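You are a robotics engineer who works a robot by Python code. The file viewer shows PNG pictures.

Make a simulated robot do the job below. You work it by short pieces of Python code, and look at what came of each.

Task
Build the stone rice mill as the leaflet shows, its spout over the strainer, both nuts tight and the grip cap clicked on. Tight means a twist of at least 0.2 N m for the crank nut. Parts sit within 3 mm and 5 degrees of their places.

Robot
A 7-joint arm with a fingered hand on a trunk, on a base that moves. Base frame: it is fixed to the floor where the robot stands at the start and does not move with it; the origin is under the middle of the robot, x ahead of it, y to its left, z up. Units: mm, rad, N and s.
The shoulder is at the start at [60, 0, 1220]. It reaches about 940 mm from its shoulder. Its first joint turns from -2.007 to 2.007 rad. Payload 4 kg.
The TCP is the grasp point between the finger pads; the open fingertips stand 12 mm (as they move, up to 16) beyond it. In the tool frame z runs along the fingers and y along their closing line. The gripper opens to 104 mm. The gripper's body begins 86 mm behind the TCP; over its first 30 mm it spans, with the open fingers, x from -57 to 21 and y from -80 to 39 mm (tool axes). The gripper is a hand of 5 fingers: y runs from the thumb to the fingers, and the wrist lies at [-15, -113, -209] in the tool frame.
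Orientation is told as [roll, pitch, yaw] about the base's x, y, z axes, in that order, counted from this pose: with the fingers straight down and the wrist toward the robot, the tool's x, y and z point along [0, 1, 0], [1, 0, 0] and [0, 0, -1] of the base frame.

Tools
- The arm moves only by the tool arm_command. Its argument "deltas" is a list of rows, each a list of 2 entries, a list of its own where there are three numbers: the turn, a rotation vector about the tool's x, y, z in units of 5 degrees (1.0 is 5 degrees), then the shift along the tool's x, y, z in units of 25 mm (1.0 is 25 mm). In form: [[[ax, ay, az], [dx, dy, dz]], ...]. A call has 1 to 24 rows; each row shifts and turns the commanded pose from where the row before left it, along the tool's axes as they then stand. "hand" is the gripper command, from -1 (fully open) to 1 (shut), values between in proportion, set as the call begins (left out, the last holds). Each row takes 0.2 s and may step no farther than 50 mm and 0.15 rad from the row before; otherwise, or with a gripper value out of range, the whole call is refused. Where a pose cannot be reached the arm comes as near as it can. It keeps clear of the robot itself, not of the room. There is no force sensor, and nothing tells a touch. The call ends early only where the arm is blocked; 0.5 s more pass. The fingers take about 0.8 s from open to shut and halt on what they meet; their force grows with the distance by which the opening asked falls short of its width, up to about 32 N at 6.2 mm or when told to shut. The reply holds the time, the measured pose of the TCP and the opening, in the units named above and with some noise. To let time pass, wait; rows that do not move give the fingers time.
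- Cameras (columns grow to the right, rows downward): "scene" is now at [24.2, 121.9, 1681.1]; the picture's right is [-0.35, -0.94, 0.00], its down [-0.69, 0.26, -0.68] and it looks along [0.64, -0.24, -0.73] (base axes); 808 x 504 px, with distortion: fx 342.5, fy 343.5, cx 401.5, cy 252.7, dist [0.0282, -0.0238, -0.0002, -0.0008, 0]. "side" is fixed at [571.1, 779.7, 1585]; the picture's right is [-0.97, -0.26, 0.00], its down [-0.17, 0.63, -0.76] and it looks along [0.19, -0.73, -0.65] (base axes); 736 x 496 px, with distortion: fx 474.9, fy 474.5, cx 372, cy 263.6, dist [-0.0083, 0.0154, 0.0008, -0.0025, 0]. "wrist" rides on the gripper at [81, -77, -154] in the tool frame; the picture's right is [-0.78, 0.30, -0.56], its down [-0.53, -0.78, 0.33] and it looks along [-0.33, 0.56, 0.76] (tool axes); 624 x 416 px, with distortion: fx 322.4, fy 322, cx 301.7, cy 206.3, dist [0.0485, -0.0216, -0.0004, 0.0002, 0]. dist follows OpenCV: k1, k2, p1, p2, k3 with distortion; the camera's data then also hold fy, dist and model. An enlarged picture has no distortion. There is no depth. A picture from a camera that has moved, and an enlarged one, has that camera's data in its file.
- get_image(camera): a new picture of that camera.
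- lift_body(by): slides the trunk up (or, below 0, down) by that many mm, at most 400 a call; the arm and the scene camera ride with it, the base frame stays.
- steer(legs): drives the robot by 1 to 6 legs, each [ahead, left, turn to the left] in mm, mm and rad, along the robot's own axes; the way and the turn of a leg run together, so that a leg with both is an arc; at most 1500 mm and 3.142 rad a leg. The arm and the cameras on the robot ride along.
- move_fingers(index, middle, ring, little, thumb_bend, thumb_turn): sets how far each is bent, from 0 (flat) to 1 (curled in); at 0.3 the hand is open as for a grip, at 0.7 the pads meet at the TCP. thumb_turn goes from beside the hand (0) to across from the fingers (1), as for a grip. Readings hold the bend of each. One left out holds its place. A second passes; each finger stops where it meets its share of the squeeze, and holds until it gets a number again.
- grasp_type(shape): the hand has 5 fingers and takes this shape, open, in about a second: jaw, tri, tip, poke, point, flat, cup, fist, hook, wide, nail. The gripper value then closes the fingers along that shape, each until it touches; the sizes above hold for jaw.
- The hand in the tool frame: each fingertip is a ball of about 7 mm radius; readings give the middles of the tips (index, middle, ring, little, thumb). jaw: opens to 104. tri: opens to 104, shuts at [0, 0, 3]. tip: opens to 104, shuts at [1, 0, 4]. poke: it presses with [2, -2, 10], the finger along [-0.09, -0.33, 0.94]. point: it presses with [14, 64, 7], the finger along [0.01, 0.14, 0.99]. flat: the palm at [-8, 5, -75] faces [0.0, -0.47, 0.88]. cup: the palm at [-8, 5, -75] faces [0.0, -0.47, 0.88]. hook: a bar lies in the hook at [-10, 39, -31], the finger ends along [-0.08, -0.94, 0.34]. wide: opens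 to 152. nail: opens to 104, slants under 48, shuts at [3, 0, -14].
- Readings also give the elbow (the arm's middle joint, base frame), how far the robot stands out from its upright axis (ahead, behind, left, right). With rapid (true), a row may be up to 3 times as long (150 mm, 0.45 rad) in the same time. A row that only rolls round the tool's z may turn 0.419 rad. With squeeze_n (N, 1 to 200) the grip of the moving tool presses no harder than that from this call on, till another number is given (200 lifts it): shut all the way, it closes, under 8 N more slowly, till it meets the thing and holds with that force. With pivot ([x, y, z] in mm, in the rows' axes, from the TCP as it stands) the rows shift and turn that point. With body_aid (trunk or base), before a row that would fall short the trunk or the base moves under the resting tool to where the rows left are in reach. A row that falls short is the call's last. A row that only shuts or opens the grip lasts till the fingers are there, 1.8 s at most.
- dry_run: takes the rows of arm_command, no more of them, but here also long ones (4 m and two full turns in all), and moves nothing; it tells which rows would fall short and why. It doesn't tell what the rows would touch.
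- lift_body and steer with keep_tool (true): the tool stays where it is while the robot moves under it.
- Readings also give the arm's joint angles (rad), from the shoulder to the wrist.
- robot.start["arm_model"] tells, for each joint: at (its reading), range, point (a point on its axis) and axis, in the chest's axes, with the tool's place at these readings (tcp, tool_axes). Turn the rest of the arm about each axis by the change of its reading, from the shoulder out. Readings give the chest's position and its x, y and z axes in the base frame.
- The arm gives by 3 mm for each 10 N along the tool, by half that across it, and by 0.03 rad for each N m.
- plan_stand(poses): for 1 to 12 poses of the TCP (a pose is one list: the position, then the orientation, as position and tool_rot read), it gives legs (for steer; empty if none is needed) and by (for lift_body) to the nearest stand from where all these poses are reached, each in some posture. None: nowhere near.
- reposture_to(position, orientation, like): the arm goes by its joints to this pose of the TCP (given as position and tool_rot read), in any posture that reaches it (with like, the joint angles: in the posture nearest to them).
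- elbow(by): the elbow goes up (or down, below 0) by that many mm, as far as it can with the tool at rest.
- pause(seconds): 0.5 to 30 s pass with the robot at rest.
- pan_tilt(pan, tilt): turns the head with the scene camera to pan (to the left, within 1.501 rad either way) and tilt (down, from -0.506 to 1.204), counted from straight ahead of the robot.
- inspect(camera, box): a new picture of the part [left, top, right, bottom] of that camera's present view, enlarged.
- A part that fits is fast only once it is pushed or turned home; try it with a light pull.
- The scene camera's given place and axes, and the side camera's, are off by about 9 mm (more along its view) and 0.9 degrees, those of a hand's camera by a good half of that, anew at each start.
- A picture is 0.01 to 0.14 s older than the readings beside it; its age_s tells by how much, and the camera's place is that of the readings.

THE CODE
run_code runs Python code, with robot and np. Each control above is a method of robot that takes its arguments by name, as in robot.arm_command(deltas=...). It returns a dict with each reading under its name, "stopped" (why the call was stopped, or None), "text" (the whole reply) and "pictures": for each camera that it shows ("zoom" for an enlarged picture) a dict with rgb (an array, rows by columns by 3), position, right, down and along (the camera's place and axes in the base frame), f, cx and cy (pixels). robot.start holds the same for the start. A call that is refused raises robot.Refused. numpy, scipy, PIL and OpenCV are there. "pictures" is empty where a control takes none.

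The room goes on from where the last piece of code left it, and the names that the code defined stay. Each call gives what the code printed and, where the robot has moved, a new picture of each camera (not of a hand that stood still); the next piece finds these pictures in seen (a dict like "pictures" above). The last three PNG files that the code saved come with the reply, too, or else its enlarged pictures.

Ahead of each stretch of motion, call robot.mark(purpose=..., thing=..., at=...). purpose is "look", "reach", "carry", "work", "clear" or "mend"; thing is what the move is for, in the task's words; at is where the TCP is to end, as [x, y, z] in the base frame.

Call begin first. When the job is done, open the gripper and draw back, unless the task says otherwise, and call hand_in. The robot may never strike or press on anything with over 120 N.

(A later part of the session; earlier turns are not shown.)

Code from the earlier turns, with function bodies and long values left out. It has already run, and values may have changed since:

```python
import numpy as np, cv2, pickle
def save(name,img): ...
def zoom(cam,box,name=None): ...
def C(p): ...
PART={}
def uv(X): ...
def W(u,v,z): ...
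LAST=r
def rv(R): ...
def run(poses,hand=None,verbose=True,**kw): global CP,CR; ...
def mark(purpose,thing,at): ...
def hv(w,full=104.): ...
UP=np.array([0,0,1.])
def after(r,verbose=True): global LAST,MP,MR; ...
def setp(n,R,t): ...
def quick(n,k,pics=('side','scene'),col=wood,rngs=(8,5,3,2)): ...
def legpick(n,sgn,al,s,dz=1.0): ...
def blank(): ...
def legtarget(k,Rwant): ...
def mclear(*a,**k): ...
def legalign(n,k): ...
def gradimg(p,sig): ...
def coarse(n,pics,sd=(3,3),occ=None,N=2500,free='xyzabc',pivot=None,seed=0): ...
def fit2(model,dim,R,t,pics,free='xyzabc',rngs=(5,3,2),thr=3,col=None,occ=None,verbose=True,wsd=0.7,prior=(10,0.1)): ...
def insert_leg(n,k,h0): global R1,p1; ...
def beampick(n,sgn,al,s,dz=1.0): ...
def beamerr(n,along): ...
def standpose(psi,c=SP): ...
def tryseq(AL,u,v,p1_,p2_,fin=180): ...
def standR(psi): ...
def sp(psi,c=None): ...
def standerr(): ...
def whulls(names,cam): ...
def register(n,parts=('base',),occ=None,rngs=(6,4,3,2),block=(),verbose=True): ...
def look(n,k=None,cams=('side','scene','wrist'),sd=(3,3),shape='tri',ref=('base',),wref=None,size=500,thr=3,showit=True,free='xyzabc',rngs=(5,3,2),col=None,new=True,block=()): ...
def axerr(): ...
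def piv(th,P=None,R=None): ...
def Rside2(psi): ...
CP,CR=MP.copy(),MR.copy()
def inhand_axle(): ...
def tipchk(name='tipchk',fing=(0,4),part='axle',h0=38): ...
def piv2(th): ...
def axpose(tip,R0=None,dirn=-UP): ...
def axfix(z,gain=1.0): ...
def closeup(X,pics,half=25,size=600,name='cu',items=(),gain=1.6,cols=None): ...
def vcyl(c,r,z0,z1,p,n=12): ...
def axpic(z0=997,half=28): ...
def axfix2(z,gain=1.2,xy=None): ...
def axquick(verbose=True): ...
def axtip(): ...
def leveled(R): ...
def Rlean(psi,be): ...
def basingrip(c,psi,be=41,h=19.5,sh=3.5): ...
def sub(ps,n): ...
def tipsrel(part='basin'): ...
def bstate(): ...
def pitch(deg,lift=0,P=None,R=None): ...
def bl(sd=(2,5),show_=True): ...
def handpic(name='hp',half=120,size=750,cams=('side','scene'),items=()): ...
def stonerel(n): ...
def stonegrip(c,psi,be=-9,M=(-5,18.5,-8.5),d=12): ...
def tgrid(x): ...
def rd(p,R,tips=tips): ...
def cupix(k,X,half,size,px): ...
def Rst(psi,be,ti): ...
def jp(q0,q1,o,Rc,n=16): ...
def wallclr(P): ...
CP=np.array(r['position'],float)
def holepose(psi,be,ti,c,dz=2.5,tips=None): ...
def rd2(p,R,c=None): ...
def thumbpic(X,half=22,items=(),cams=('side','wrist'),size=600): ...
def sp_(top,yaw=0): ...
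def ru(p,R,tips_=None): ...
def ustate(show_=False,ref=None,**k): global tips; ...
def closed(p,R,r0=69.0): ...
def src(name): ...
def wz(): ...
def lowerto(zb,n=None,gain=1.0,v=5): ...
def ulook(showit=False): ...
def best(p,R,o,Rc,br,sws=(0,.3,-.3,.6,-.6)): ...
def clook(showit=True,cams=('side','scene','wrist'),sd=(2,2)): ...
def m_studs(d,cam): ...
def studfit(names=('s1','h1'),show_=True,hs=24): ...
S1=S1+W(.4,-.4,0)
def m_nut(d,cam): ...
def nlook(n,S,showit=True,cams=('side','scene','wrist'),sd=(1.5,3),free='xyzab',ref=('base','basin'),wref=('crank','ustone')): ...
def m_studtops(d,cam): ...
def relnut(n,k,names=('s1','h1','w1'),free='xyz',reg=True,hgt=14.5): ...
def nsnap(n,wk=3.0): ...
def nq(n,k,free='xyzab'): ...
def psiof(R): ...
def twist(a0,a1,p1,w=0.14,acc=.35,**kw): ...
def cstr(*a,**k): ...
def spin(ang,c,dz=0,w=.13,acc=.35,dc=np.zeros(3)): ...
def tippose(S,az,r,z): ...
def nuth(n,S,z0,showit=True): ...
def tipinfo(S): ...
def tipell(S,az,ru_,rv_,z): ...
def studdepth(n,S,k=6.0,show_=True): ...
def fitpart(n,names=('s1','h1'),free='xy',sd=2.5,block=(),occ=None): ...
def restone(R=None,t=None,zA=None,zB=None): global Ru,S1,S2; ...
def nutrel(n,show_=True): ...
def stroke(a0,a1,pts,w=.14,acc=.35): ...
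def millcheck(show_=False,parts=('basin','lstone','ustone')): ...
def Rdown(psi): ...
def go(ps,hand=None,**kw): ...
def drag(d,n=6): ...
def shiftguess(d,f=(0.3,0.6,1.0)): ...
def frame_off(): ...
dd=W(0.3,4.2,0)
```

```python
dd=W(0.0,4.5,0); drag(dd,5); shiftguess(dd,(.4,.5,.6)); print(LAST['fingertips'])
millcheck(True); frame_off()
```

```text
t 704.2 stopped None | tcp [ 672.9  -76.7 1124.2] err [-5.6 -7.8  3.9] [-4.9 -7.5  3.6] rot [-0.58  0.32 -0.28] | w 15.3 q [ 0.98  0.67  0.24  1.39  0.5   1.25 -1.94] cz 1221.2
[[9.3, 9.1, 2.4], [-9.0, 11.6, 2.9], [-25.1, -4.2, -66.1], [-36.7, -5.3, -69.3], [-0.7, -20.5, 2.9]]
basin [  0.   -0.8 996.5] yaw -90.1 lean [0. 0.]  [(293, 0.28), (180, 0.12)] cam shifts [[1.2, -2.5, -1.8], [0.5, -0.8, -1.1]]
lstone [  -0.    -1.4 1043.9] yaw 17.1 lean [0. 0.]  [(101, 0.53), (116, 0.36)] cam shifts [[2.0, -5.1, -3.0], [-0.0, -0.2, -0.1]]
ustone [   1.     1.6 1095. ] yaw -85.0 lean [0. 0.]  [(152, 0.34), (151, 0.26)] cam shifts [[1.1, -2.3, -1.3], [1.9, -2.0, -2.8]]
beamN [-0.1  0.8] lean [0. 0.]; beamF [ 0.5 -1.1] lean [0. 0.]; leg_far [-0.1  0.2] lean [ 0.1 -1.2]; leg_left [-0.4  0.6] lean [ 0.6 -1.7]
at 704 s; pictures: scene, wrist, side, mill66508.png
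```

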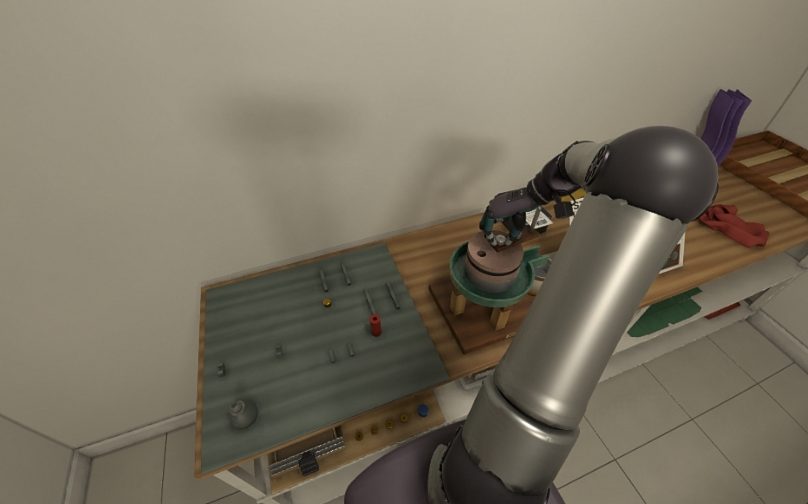

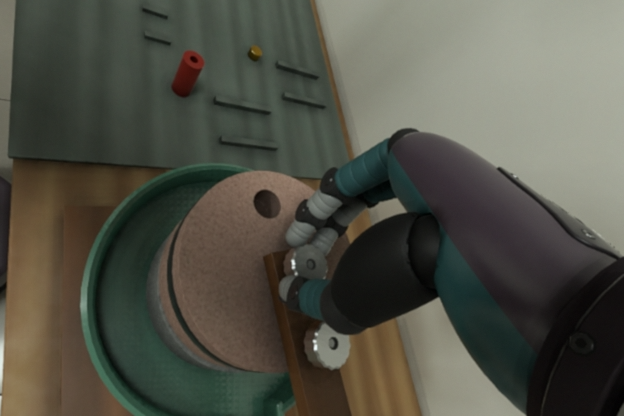

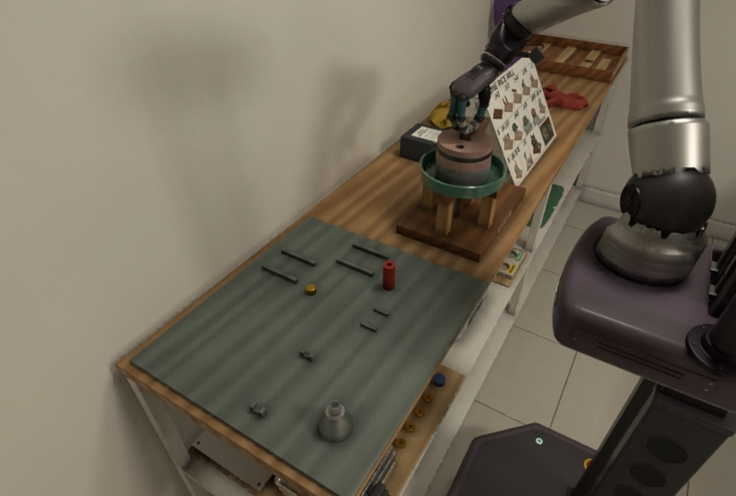

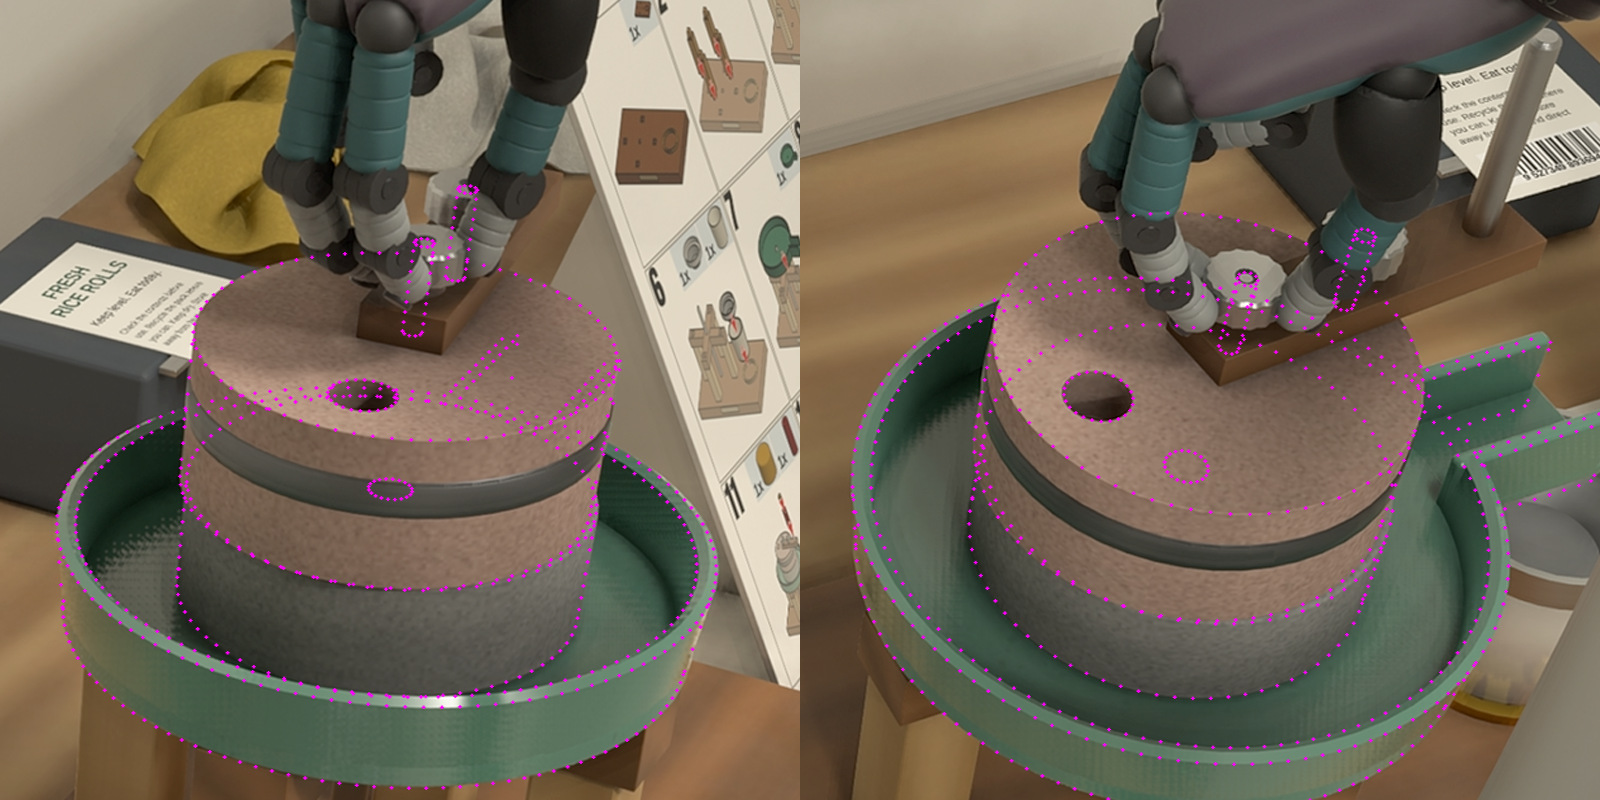

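```python
dd=W(-0.8,4.2,0.5); drag(dd,5); shiftguess(dd*[1,1,0],(.5,.6,.7)); print(LAST['fingertips'])
millcheck(True); frame_off()
```

```text
t 705.7 stopped None | tcp [ 670.7  -71.9 1123.8] err [-7.  -7.3  2.9] [-6.4 -5.4  2.3] rot [-0.52  0.46 -0.28] | w 15.4 q [ 0.98  0.66  0.24  1.41  0.5   1.24 -1.94] cz 1221.2
[[8.4, 3.8, -0.3], [-8.7, 10.5, 2.9], [-25.1, -4.2, -66.1], [-36.7, -5.3, -69.3], [0.6, -20.7, 3.9]]
basin [  0.4   0.6 996.5] yaw -89.5 lean [0. 0.]  [(299, 0.38), (172, 0.14)] cam shifts [[1.2, -2.6, -1.9], [0.3, -0.6, -0.7]]
lstone [   0.5    0.1 1043.9] yaw 17.1 lean [0. 0.]  [(104, 0.53), (108, 0.41)] cam shifts [[1.7, -4.4, -2.7], [0.2, -0.4, -0.4]]
ustone [   1.5    3.2 1095. ] yaw -85.0 lean [0. 0.]  [(153, 0.37), (155, 0.32)] cam shifts [[1.3, -3.1, -1.7], [2.1, -2.1, -3.0]]
beamN [0.3 1.5] lean [0. 0.]; beamF [0.8 0.2] lean [0. 0.]; leg_far [-0.  1.] lean [ 0.1 -1.9]; leg_left [-0.2  1.1] lean [ 0.5 -2.2]
at 706 s; pictures: scene, wrist, side, mill66555.png
```

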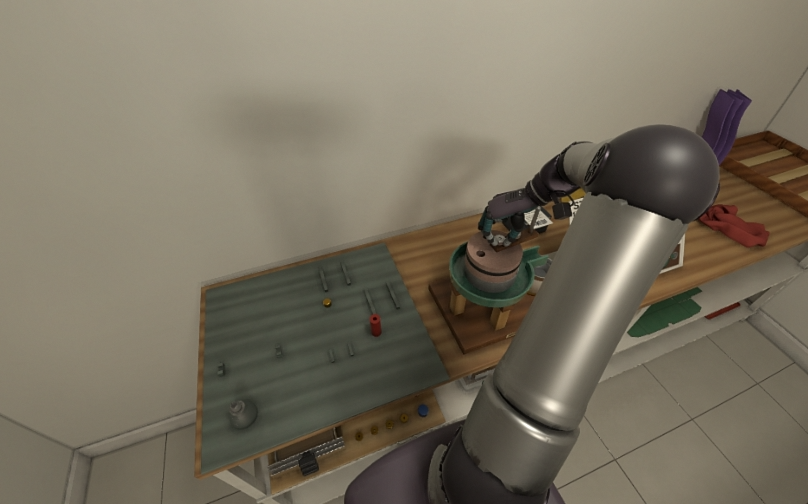

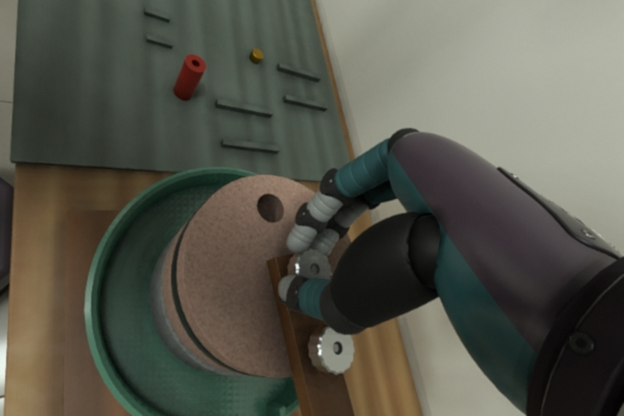

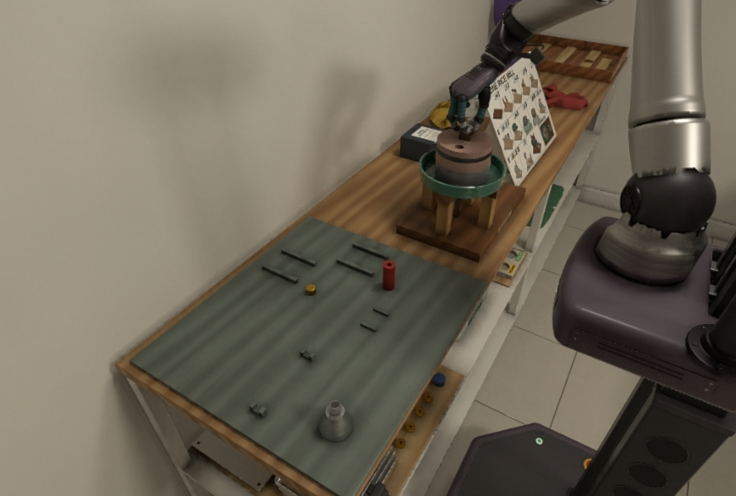

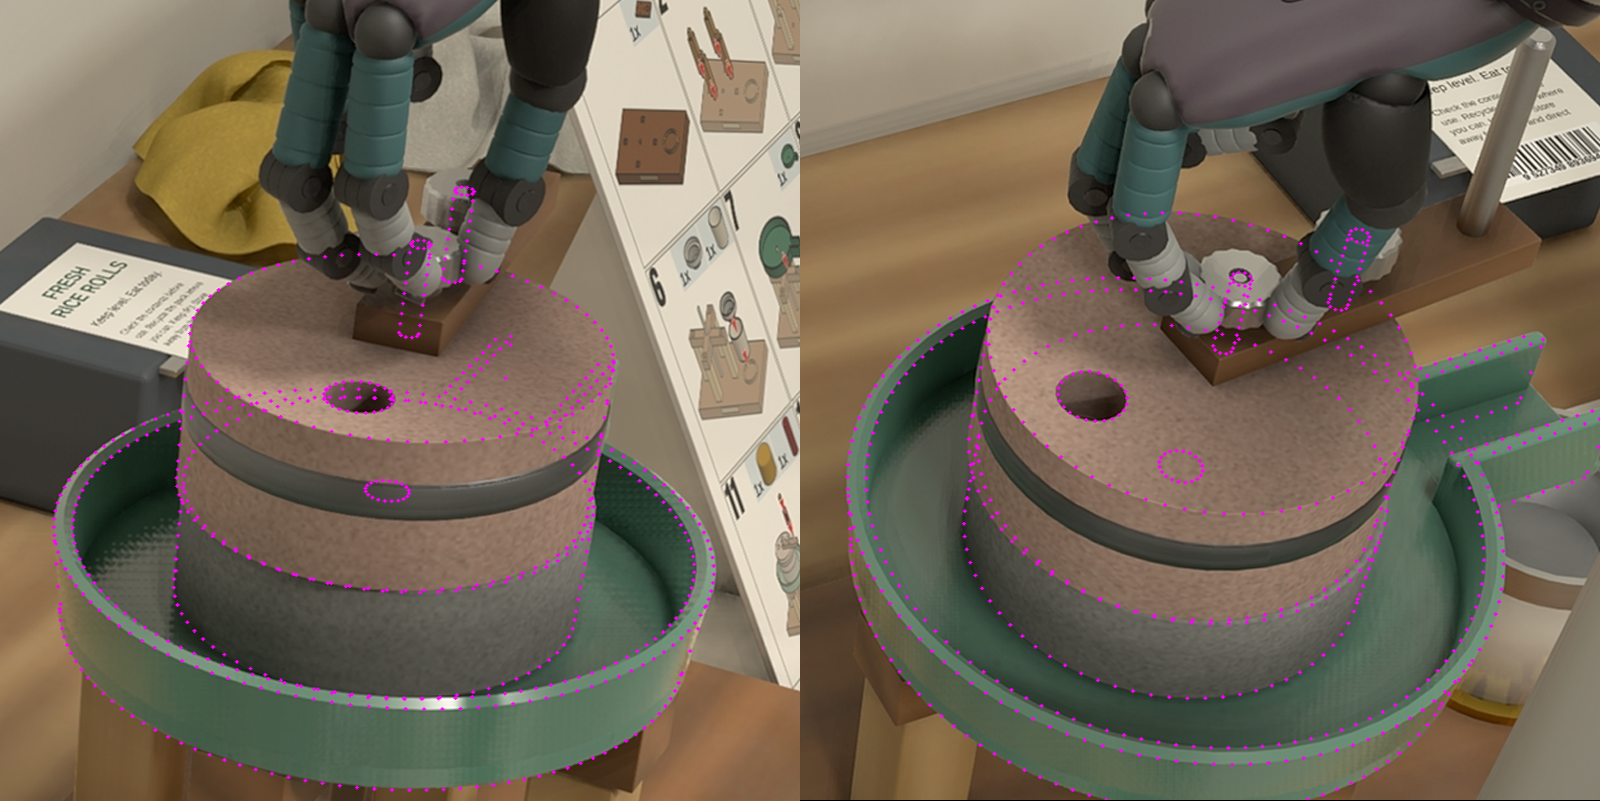

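```python
drag(W(-1.5,-9.0,0.3),5)
run([(CP,CR)],hand=hv(37,102)); print(LAST['fingertips'])
shiftguess(W(-.5,-2.6,0),(1,1,1)); millcheck(True); frame_off()
restone(zA=29.7,zB=30.7); rel,dz=nutrel('nutA',False)
```

```text
t 707.2 stopped None | tcp [ 672.5  -76.6 1123.3] err [-3.7 -3.   2.1] [-3.7 -2.3  1.8] rot [-0.18  0.4   0.11] | w 15.4 q [ 0.98  0.68  0.24  1.39  0.5   1.26 -1.95] cz 1221.0
t 708.7 stopped None | tcp [ 672.8  -75.2 1125.6] err [-3.4 -1.5  4.5] [-0.8  1.3  3.1] rot [-0.16  0.28  0.2 ] | w 39.6 q [ 0.98  0.68  0.24  1.38  0.5   1.26 -1.95] cz 1220.8
[[8.9, 25.6, 4.0], [-9.5, 25.6, 3.6], [-24.4, -7.0, -56.5], [-36.3, -8.8, -62.3], [0.4, -26.7, 1.3]]
basin [  0.3  -1.3 996.5] yaw -89.9 lean [0. 0.]  [(297, 0.27), (181, 0.16)] cam shifts [[0.7, -1.7, -1.0], [0.6, -0.7, -1.2]]
lstone [   0.3   -1.7 1043.9] yaw 17.1 lean [0. 0.]  [(101, 0.48), (122, 0.33)] cam shifts [[1.9, -5.2, -3.0], [-0.1, 0.0, 0.1]]
ustone [   1.6    1.2 1095. ] yaw -84.6 lean [0. 0.]  [(165, 0.3), (146, 0.27)] cam shifts [[0.7, -1.7, -0.8], [1.9, -1.7, -2.6]]
beamN [0.2 0. ] lean [0. 0.]; beamF [ 0.6 -1.6] lean [0. 0.]; leg_far [0.  0.2] lean [ 0.2 -0.6]; leg_left [-0.  -0.1] lean [ 0.4 -0.3]
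  stud tip over nut top -0.80 (score 0.98)
  nut in tool [-6.6 -6.5  0.9]
at 709 s; pictures: scene, wrist, side, mill66601.png
```

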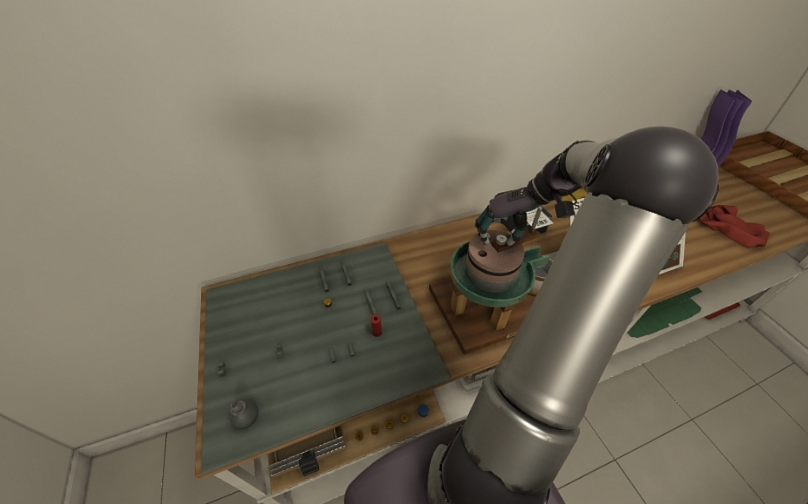

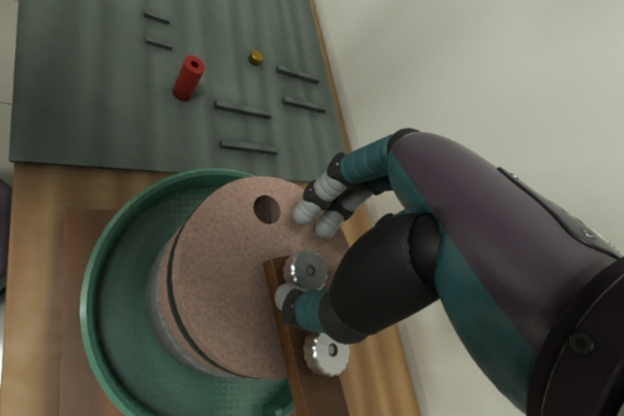

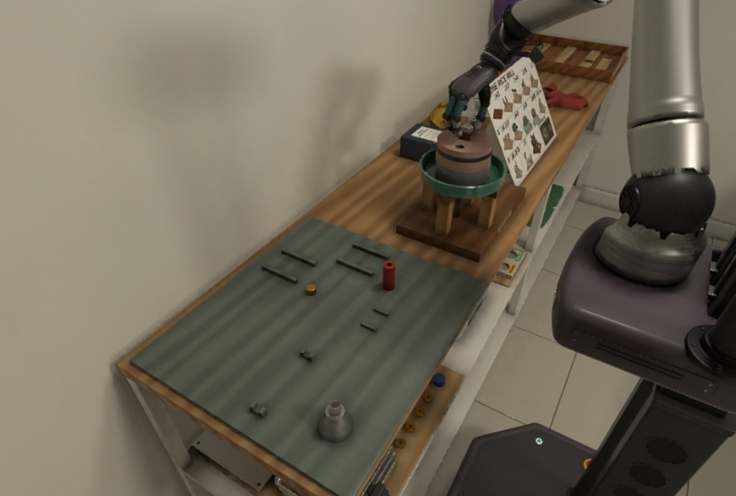

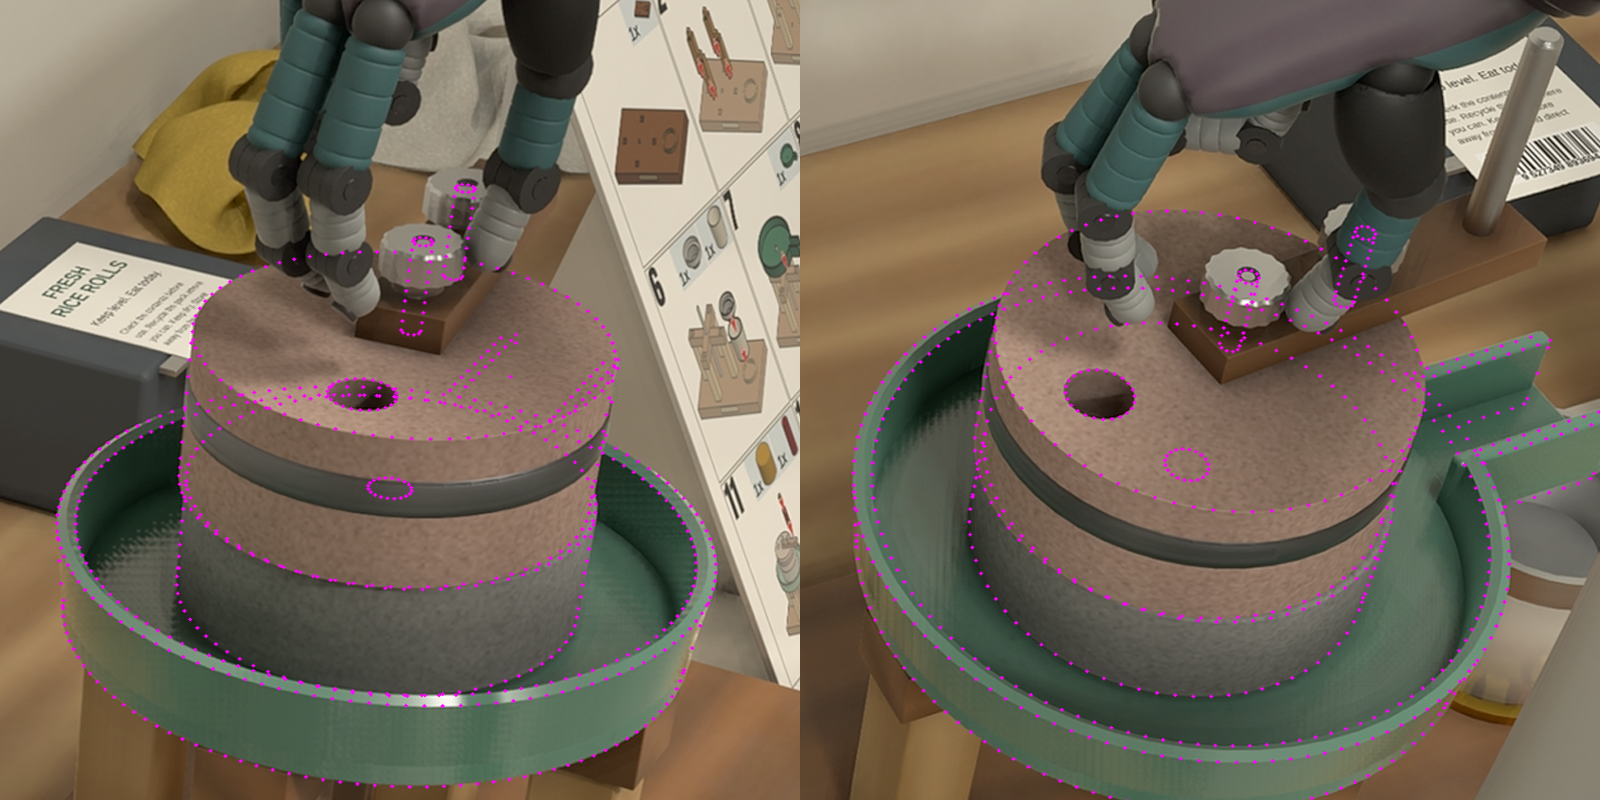

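```python
LOG=[]
def nutq(n):
    import io,contextlib; b=io.StringIO()
    with contextlib.redirect_stdout(b): dz=studdepth(n,None,show_=False)
    sc=float(b.getvalue().split('score ')[1].split(')')[0]); t=PART[n][3].copy()
    if sc>0.7: t[2]=1095+29.0-dz; setp(n,np.eye(3),t)
    return MR.T@(PART[n][3]-MP),dz,sc
def grip_on(n,want,sq=14,gain=.85):
    rel,dz,sc=nutq(n); d=MR@(rel-np.array(want))*gain
    assert np.linalg.norm(d)<4.5,rel
    run([(CP+d,CR)],hand=1.0,squeeze_n=sq,verbose=False); rel,dz,sc=nutq(n)
    print('  grip: nut in tool',rel.round(1),'w',LAST['gripper_width'],'stud %.2f'%dz); return rel
def turn(n,rel,ang,w=.145):
    c=CP+CR@[rel[0],rel[1],0]; ps=spin(ang,c,0,w=w); ps=[(p+UP*ang/360*(i+1)/len(ps),R) for i,(p,R) in enumerate(ps)]
    go(ps,verbose=False); rel,dz,sc=nutq(n); LOG.append((LAST['time'],n,ang,dz))
    print('  turned %d to psi %.0f: nut in tool'%(ang,psiof(CR)),rel.round(1),'w',LAST['gripper_width'],'stud %.2f (%.2f)'%(dz,sc),'err',uv(MP-CP).round(1),'q6 %.2f'%LAST['joint angles'][5],'t',LAST['time'])
    assert np.hypot(rel[0],rel[1])<5.5 and LAST['gripper_width']>11; return rel
d=MR@(rel-np.array([0,-1,-1.2])); run([(CP+d*.55,CR),(CP+d,CR)])
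mark('work','first nut',S1+UP*28)
rel=grip_on('nutA',[0,-1,-1.2]); rel=turn('nutA',rel,-86); print(LAST['fingertips'])
```

```text
t 709.7 stopped None | tcp [ 674.7  -83.8 1123.5] err [-4.  -2.   4.5] [-2.4 -0.4  2.1] rot [-0.18  0.28  0.19] | w 39.6 q [ 0.98  0.7   0.24  1.35  0.5   1.28 -1.95] cz 1220.8
  grip: nut in tool [-0.1 -2.3 -1.4] w 27.7 stud -0.80
  turned -86 to psi -30: nut in tool [-0.7 -3.  -1.4] w 14.2 stud -0.55 (0.96) err [-1.5 -0.4  4.3] q6 0.30 t 714.1
[[9.4, 9.5, 4.2], [-10.7, 10.9, 2.5], [-24.4, -4.0, -65.9], [-37.6, -4.9, -69.8], [-1.1, -21.1, 2.8]]
at 714 s; pictures: scene, wrist, side, 4785_zoom.png, 4786_zoom.png, 4787_zoom.png
```

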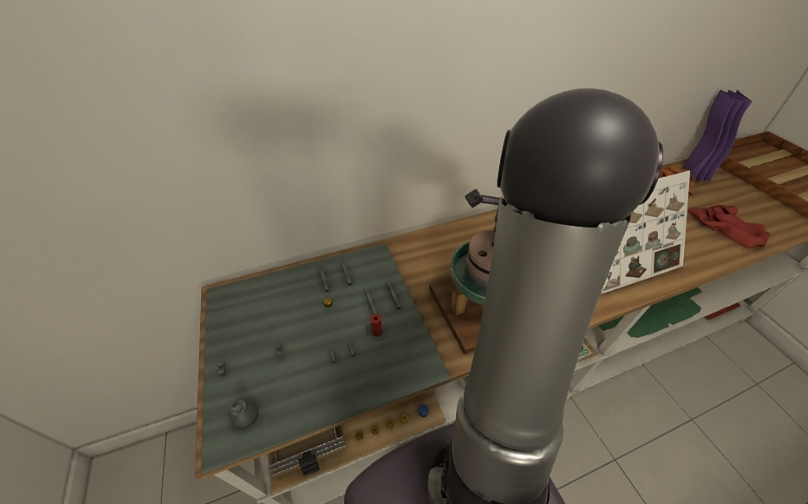

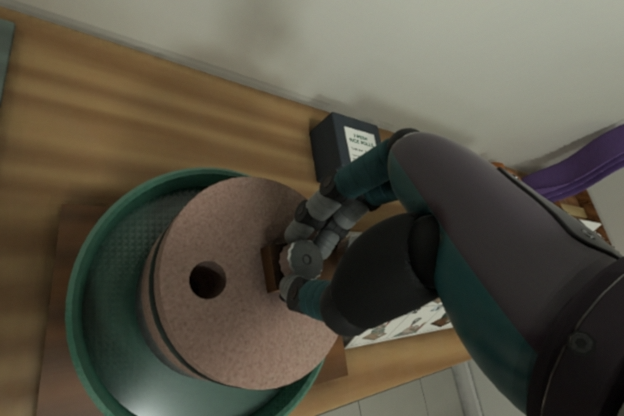

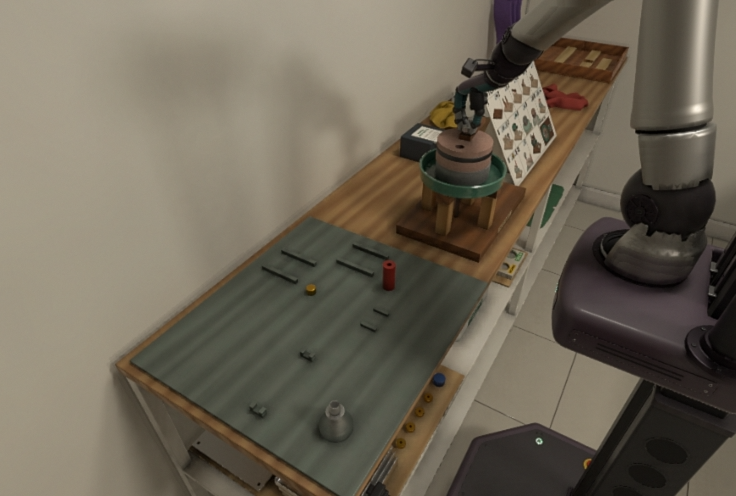

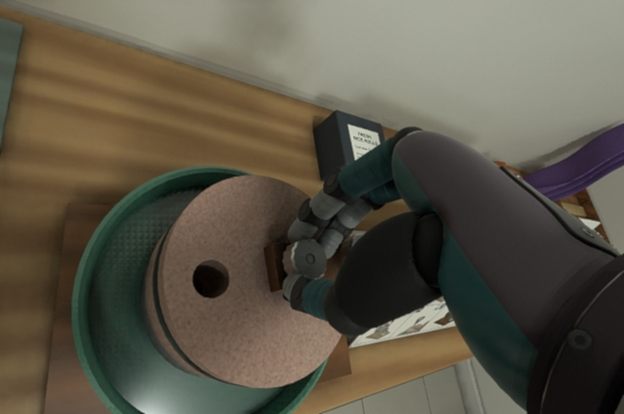

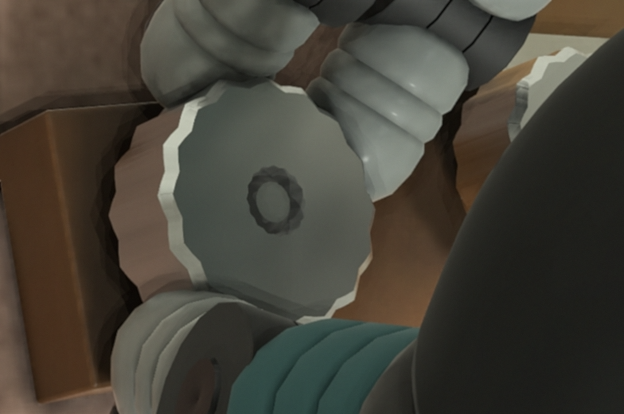

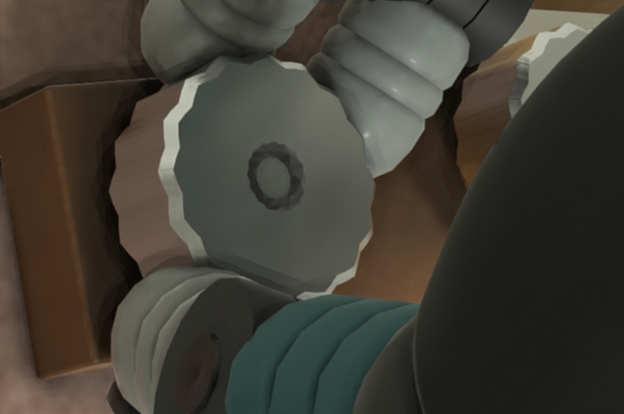

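```python
def grip_on(n,want,sq=14,gain=.85):
    rel,dz,sc=nutq(n); d=MR@(rel-np.array(want))*gain
    assert np.linalg.norm(d)<4.5,rel
    ps=[(CP+d,CR)]*2 if np.linalg.norm(d)>0.9 else [(CP,CR)]
    run(ps,hand=1.0,squeeze_n=sq,verbose=False); rel,dz,sc=nutq(n)
    print('  grip: nut in tool',rel.round(1),'w',LAST['gripper_width'],'stud %.2f'%dz,'t',LAST['time']); return rel
def back(n,rel,ang,want,op=31,w=.147):
    c=CP+CR@[rel[0],rel[1],0]; ps=spin(ang,c,0,w=w); sh=np.array([rel[0]-want[0],rel[1]-want[1],0])*.7
    ps=[(CP,CR)]+[(p+R@sh*min(1,(i+1)/4),R) for i,(p,R) in enumerate(ps)]
    go(ps,hand=hv(op,102),verbose=False); rel,dz,sc=nutq(n)
    print('  back to psi %.0f: nut in tool'%psiof(CR),rel.round(1),'tips y',np.array(LAST['fingertips'])[[0,1,4],1],'stud %.2f'%dz,'t',LAST['time']); return rel
WA=[0,-2,-1.2]
rel=back('nutA',rel,134,WA); rel=grip_on('nutA',WA); rel=turn('nutA',rel,-134); print(LAST['fingertips'])
save('zz1',(zoom('wrist',[250,195,370,300])['rgb']*1.4).clip(0,255))
```

```text
back to psi 104: nut in tool [-0.5 -1.7 -2.6] tips y [ 24.   22.9 -21.8] stud -0.55 t 719.0
  grip: nut in tool [-1.7 -0.5  0.3] w 17.8 stud -0.55 t 720.1
  turned -134 to psi -30: nut in tool [-1.5  0.1 -0.5] w 16.0 stud -0.20 (0.97) err [-3.3 -1.7  4. ] q6 0.30 t 724.3
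[[9.1, 12.5, 4.0], [-9.2, 14.8, 2.6], [-25.6, -4.7, -65.4], [-36.9, -6.7, -70.8], [-1.0, -18.3, 2.9]]
at 724 s; pictures: scene, wrist, side, zz1.png
```

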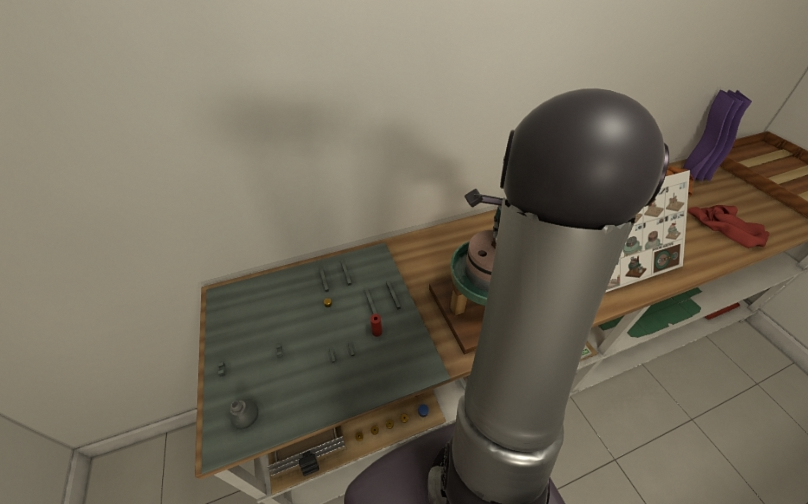

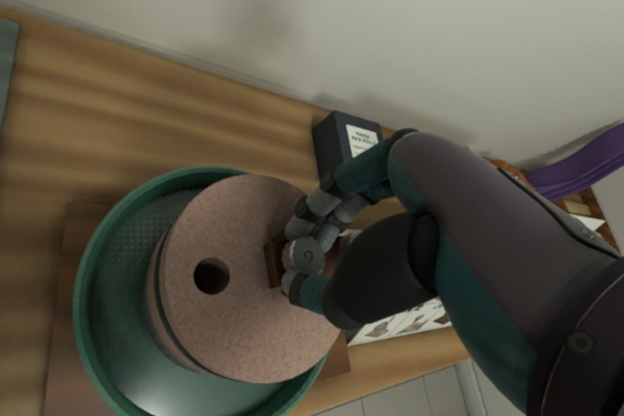

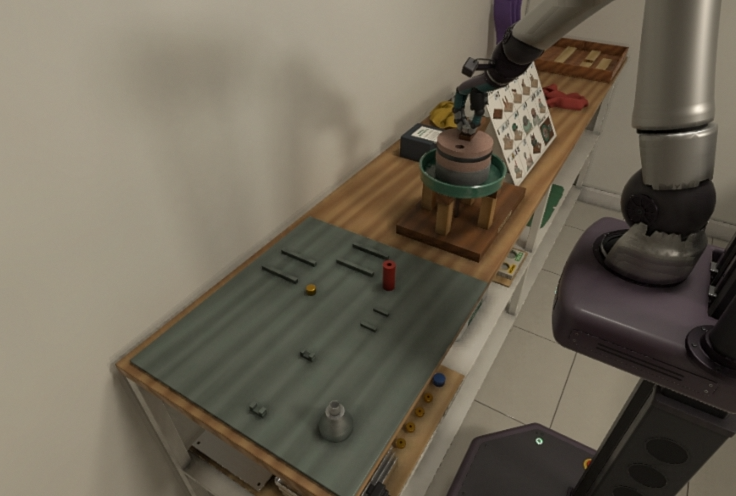

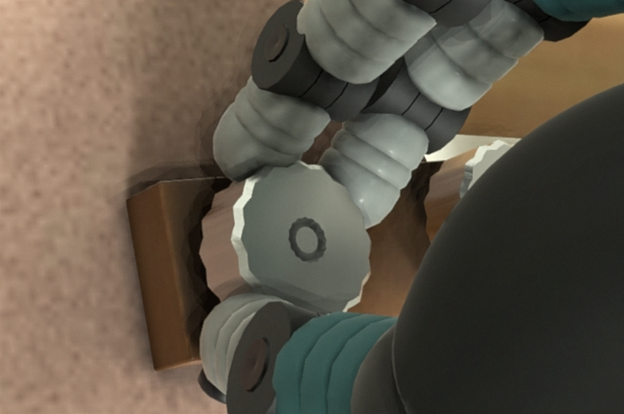

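```python
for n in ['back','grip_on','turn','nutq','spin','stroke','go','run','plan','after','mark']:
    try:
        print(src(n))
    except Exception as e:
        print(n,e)
print(rel,CP,MP,psiof(CR),LOG[-5:])
```

```text
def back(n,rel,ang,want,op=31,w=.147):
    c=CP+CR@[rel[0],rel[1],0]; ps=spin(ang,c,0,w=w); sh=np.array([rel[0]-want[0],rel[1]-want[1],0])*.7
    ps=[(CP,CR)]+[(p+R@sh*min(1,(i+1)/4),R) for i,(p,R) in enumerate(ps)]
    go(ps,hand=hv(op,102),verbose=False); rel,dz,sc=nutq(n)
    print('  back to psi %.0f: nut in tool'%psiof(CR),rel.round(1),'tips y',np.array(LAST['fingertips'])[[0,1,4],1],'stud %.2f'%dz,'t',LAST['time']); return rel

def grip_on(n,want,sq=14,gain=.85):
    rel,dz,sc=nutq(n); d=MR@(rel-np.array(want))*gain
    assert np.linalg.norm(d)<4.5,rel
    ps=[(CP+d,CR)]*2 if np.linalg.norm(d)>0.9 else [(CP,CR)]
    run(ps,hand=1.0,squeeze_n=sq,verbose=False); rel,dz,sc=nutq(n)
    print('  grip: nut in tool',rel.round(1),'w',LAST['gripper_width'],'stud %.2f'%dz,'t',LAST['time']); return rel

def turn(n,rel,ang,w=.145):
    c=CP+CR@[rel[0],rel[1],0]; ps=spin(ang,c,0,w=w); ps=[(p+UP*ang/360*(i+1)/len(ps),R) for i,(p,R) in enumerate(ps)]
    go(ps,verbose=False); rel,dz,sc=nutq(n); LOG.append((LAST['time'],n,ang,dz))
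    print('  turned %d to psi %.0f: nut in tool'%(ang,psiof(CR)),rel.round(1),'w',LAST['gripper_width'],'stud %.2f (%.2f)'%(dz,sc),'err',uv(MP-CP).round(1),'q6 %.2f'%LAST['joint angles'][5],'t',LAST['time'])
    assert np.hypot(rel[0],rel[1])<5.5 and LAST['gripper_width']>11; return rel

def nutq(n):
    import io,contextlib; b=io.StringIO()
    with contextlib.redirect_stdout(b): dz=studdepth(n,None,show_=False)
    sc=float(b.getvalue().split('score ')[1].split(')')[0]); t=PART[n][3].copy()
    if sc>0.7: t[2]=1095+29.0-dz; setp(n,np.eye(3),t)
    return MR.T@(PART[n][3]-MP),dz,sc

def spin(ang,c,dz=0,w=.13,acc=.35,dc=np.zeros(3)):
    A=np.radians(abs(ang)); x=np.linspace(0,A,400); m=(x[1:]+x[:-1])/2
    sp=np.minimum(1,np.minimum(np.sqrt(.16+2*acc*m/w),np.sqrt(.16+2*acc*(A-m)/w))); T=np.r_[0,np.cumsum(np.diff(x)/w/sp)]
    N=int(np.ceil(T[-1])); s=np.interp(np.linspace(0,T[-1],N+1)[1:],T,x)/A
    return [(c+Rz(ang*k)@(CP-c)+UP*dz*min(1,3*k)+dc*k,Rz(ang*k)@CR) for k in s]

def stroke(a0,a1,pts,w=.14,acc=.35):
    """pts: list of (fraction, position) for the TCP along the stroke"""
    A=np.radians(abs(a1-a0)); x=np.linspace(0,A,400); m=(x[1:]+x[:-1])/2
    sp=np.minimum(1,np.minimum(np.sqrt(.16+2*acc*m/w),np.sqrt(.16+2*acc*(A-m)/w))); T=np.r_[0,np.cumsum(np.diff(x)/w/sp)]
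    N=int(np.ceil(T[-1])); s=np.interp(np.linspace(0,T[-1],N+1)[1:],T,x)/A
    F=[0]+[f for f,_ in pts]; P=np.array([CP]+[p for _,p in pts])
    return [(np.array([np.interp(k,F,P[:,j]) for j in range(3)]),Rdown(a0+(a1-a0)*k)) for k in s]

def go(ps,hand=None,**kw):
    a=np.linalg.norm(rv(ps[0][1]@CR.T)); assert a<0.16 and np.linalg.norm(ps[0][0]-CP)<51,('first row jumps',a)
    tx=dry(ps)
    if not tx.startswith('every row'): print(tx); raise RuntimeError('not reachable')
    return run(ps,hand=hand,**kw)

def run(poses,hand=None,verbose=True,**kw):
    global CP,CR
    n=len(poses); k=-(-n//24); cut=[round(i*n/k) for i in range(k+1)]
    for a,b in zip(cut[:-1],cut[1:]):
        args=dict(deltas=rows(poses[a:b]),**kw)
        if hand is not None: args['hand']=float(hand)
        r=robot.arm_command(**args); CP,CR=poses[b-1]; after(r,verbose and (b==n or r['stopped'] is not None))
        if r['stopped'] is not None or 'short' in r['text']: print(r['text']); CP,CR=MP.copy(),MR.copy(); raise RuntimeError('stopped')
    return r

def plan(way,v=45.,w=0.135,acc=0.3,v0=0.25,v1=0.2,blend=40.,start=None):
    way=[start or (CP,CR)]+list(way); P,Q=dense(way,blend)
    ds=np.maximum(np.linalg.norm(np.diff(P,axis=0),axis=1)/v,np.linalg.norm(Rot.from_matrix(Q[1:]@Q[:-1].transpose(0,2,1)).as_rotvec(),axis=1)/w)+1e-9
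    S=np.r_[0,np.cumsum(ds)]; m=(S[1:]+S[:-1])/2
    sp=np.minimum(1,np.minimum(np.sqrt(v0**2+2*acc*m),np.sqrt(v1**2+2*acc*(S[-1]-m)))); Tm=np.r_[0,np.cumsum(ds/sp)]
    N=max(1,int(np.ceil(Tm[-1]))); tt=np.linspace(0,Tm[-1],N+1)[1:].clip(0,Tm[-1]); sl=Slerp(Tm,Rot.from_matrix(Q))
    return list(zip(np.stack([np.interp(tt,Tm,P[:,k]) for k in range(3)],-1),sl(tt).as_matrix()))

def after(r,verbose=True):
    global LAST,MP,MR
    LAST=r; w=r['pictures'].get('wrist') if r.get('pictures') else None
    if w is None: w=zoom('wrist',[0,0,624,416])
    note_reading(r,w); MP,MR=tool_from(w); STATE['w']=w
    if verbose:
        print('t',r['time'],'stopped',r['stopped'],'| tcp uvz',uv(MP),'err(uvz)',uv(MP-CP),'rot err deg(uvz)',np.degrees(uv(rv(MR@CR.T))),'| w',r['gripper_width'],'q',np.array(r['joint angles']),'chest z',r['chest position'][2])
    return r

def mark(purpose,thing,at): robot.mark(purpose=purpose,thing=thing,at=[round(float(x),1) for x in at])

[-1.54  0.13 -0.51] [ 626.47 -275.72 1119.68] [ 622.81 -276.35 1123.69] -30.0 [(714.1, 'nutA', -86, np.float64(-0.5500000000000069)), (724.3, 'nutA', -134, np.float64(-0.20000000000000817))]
at 724 s; pictures: none, as the robot has not moved
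```

```python
WA=[0,-2,-1.2]
mark('work','inner crank nut',PART['nutA'][3])
for i in range(3):
    rel=back('nutA',rel,134,WA); rel=grip_on('nutA',WA); rel=turn('nutA',rel,-134)
print(frame_off())
```

```text
back to psi 104: nut in tool [ 1.  -1.2  0.1] tips y [ 22.9  24.  -22.8] stud -0.20 t 729.3
  grip: nut in tool [-1.2 -2.2 -0. ] w 18.6 stud -0.20 t 730.4
  turned -134 to psi -30: nut in tool [-1.1 -2.1  0.6] w 15.1 stud 0.05 (0.93) err [-3.9 -2.2  6.4] q6 0.30 t 734.7
  back to psi 104: nut in tool [-1.3 -1.2 -0.1] tips y [ 22.5  23.  -22.9] stud 0.05 t 739.6
  grip: nut in tool [-0.3 -2.1 -0.3] w 15.9 stud 0.10 t 740.7
  turned -134 to psi -30: nut in tool [-0.5 -2.  -1.5] w 16.1 stud 0.40 (0.78) err [-3.8 -2.   5.2] q6 0.29 t 745.0
  back to psi 104: nut in tool [ 1.6 -1.7 -0.5] tips y [ 23.7  23.6 -23.6] stud 0.55 t 749.9
  grip: nut in tool [-0.2 -2.2 -1.6] w 17.1 stud 0.55 t 751.1
  turned -134 to psi -30: nut in tool [-0.3 -1.8 -1.4] w 15.6 stud 0.85 (0.74) err [-3.  -1.2  5.8] q6 0.28 t 755.4
beamN [0.2 0. ] lean [0. 0.]; beamF [ 0.6 -1.6] lean [0. 0.]; leg_far [0.  0.2] lean [ 0.2 -0.6]; leg_left [-0.  -0.1] lean [ 0.4 -0.3]
None
at 755 s; pictures: scene, wrist, side, 4868_zoom.png, 4869_zoom.png, 4870_zoom.png
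```

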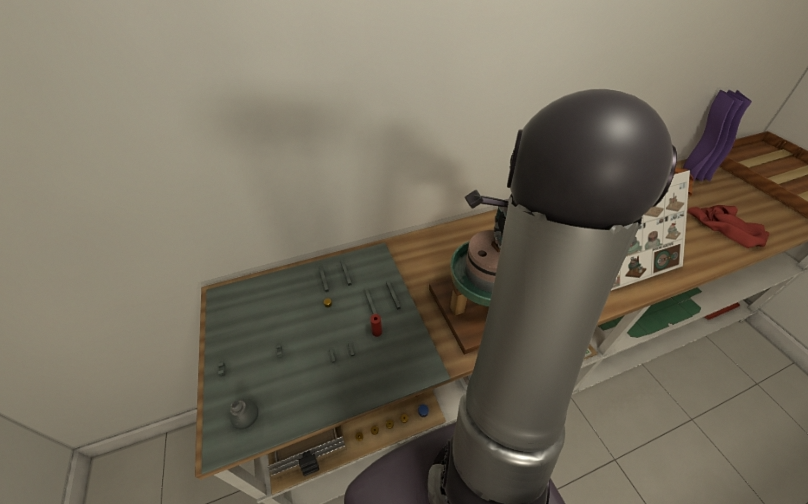

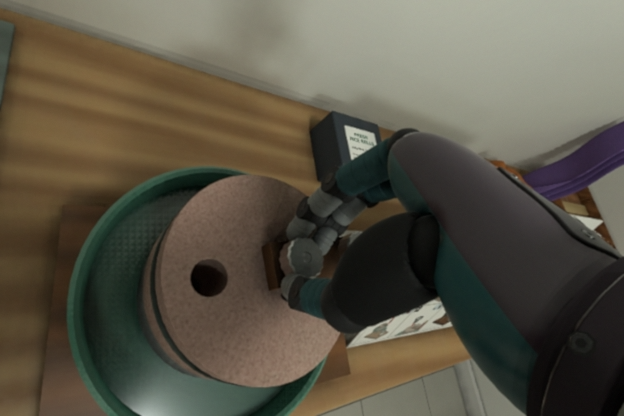

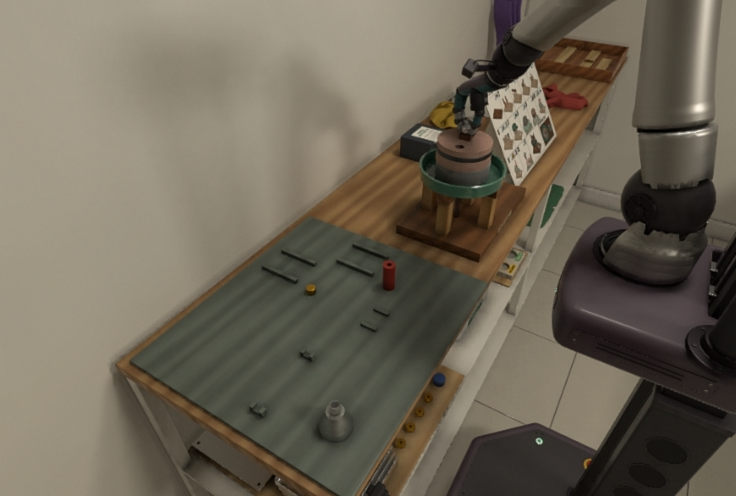

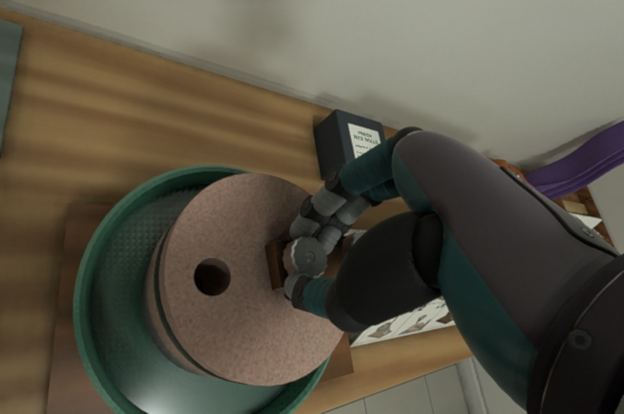

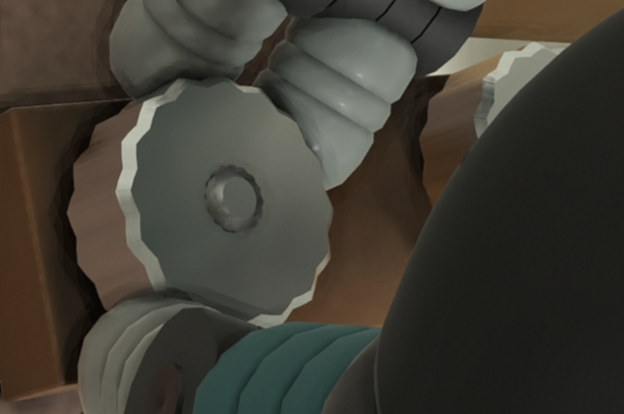

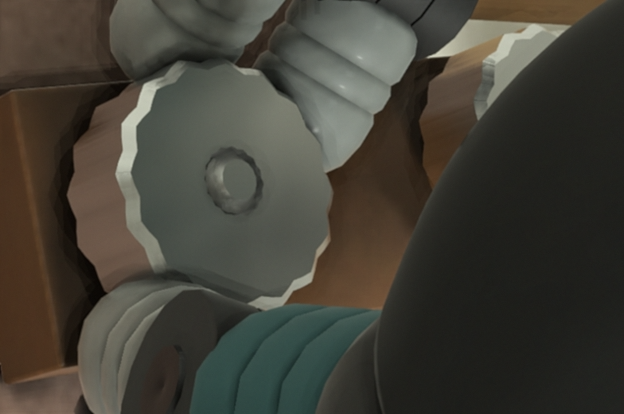

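```python
for i in range(3):
    rel=back('nutA',rel,134,WA); rel=grip_on('nutA',WA); rel=turn('nutA',rel,-134)
studdepth('nutA',None)
```

```text
back to psi 104: nut in tool [ 0.  -3.  -2.8] tips y [ 22.8  23.7 -22. ] stud 0.95 t 760.2
  grip: nut in tool [ 0.4 -2.7 -1.7] w 18.6 stud 0.85 t 761.3
  turned -134 to psi -30: nut in tool [ 1.1 -3.5 -2. ] w 13.2 stud 1.15 (0.80) err [-2.7  0.1  3.9] q6 0.29 t 765.6
  back to psi 104: nut in tool [-1.8 -1.2  2.5] tips y [ 23.5  22.4 -23.8] stud 1.20 t 770.4
  grip: nut in tool [ 1.2 -3.1 -1.4] w 16.6 stud 1.15 t 771.5
  turned -134 to psi -30: nut in tool [-1.2 -1.9 -1.6] w 13.3 stud 1.45 (0.76) err [-2.9 -2.1  7.5] q6 0.27 t 775.7
  back to psi 104: nut in tool [-1.4 -1.5 -1.4] tips y [ 23.1  22.6 -21.8] stud 1.70 t 780.6
  grip: nut in tool [ 0.7 -2.1 -4.1] w 19.2 stud 1.60 t 781.7
  turned -134 to psi -30: nut in tool [ 0.4 -0.2 -1.5] w 16.5 stud 1.80 (0.72) err [-3.6 -1.5  7.3] q6 0.28 t 785.9
  stud tip over nut top 1.80 (score 0.73)
at 786 s; pictures: scene, wrist, side, sd67044.png
```

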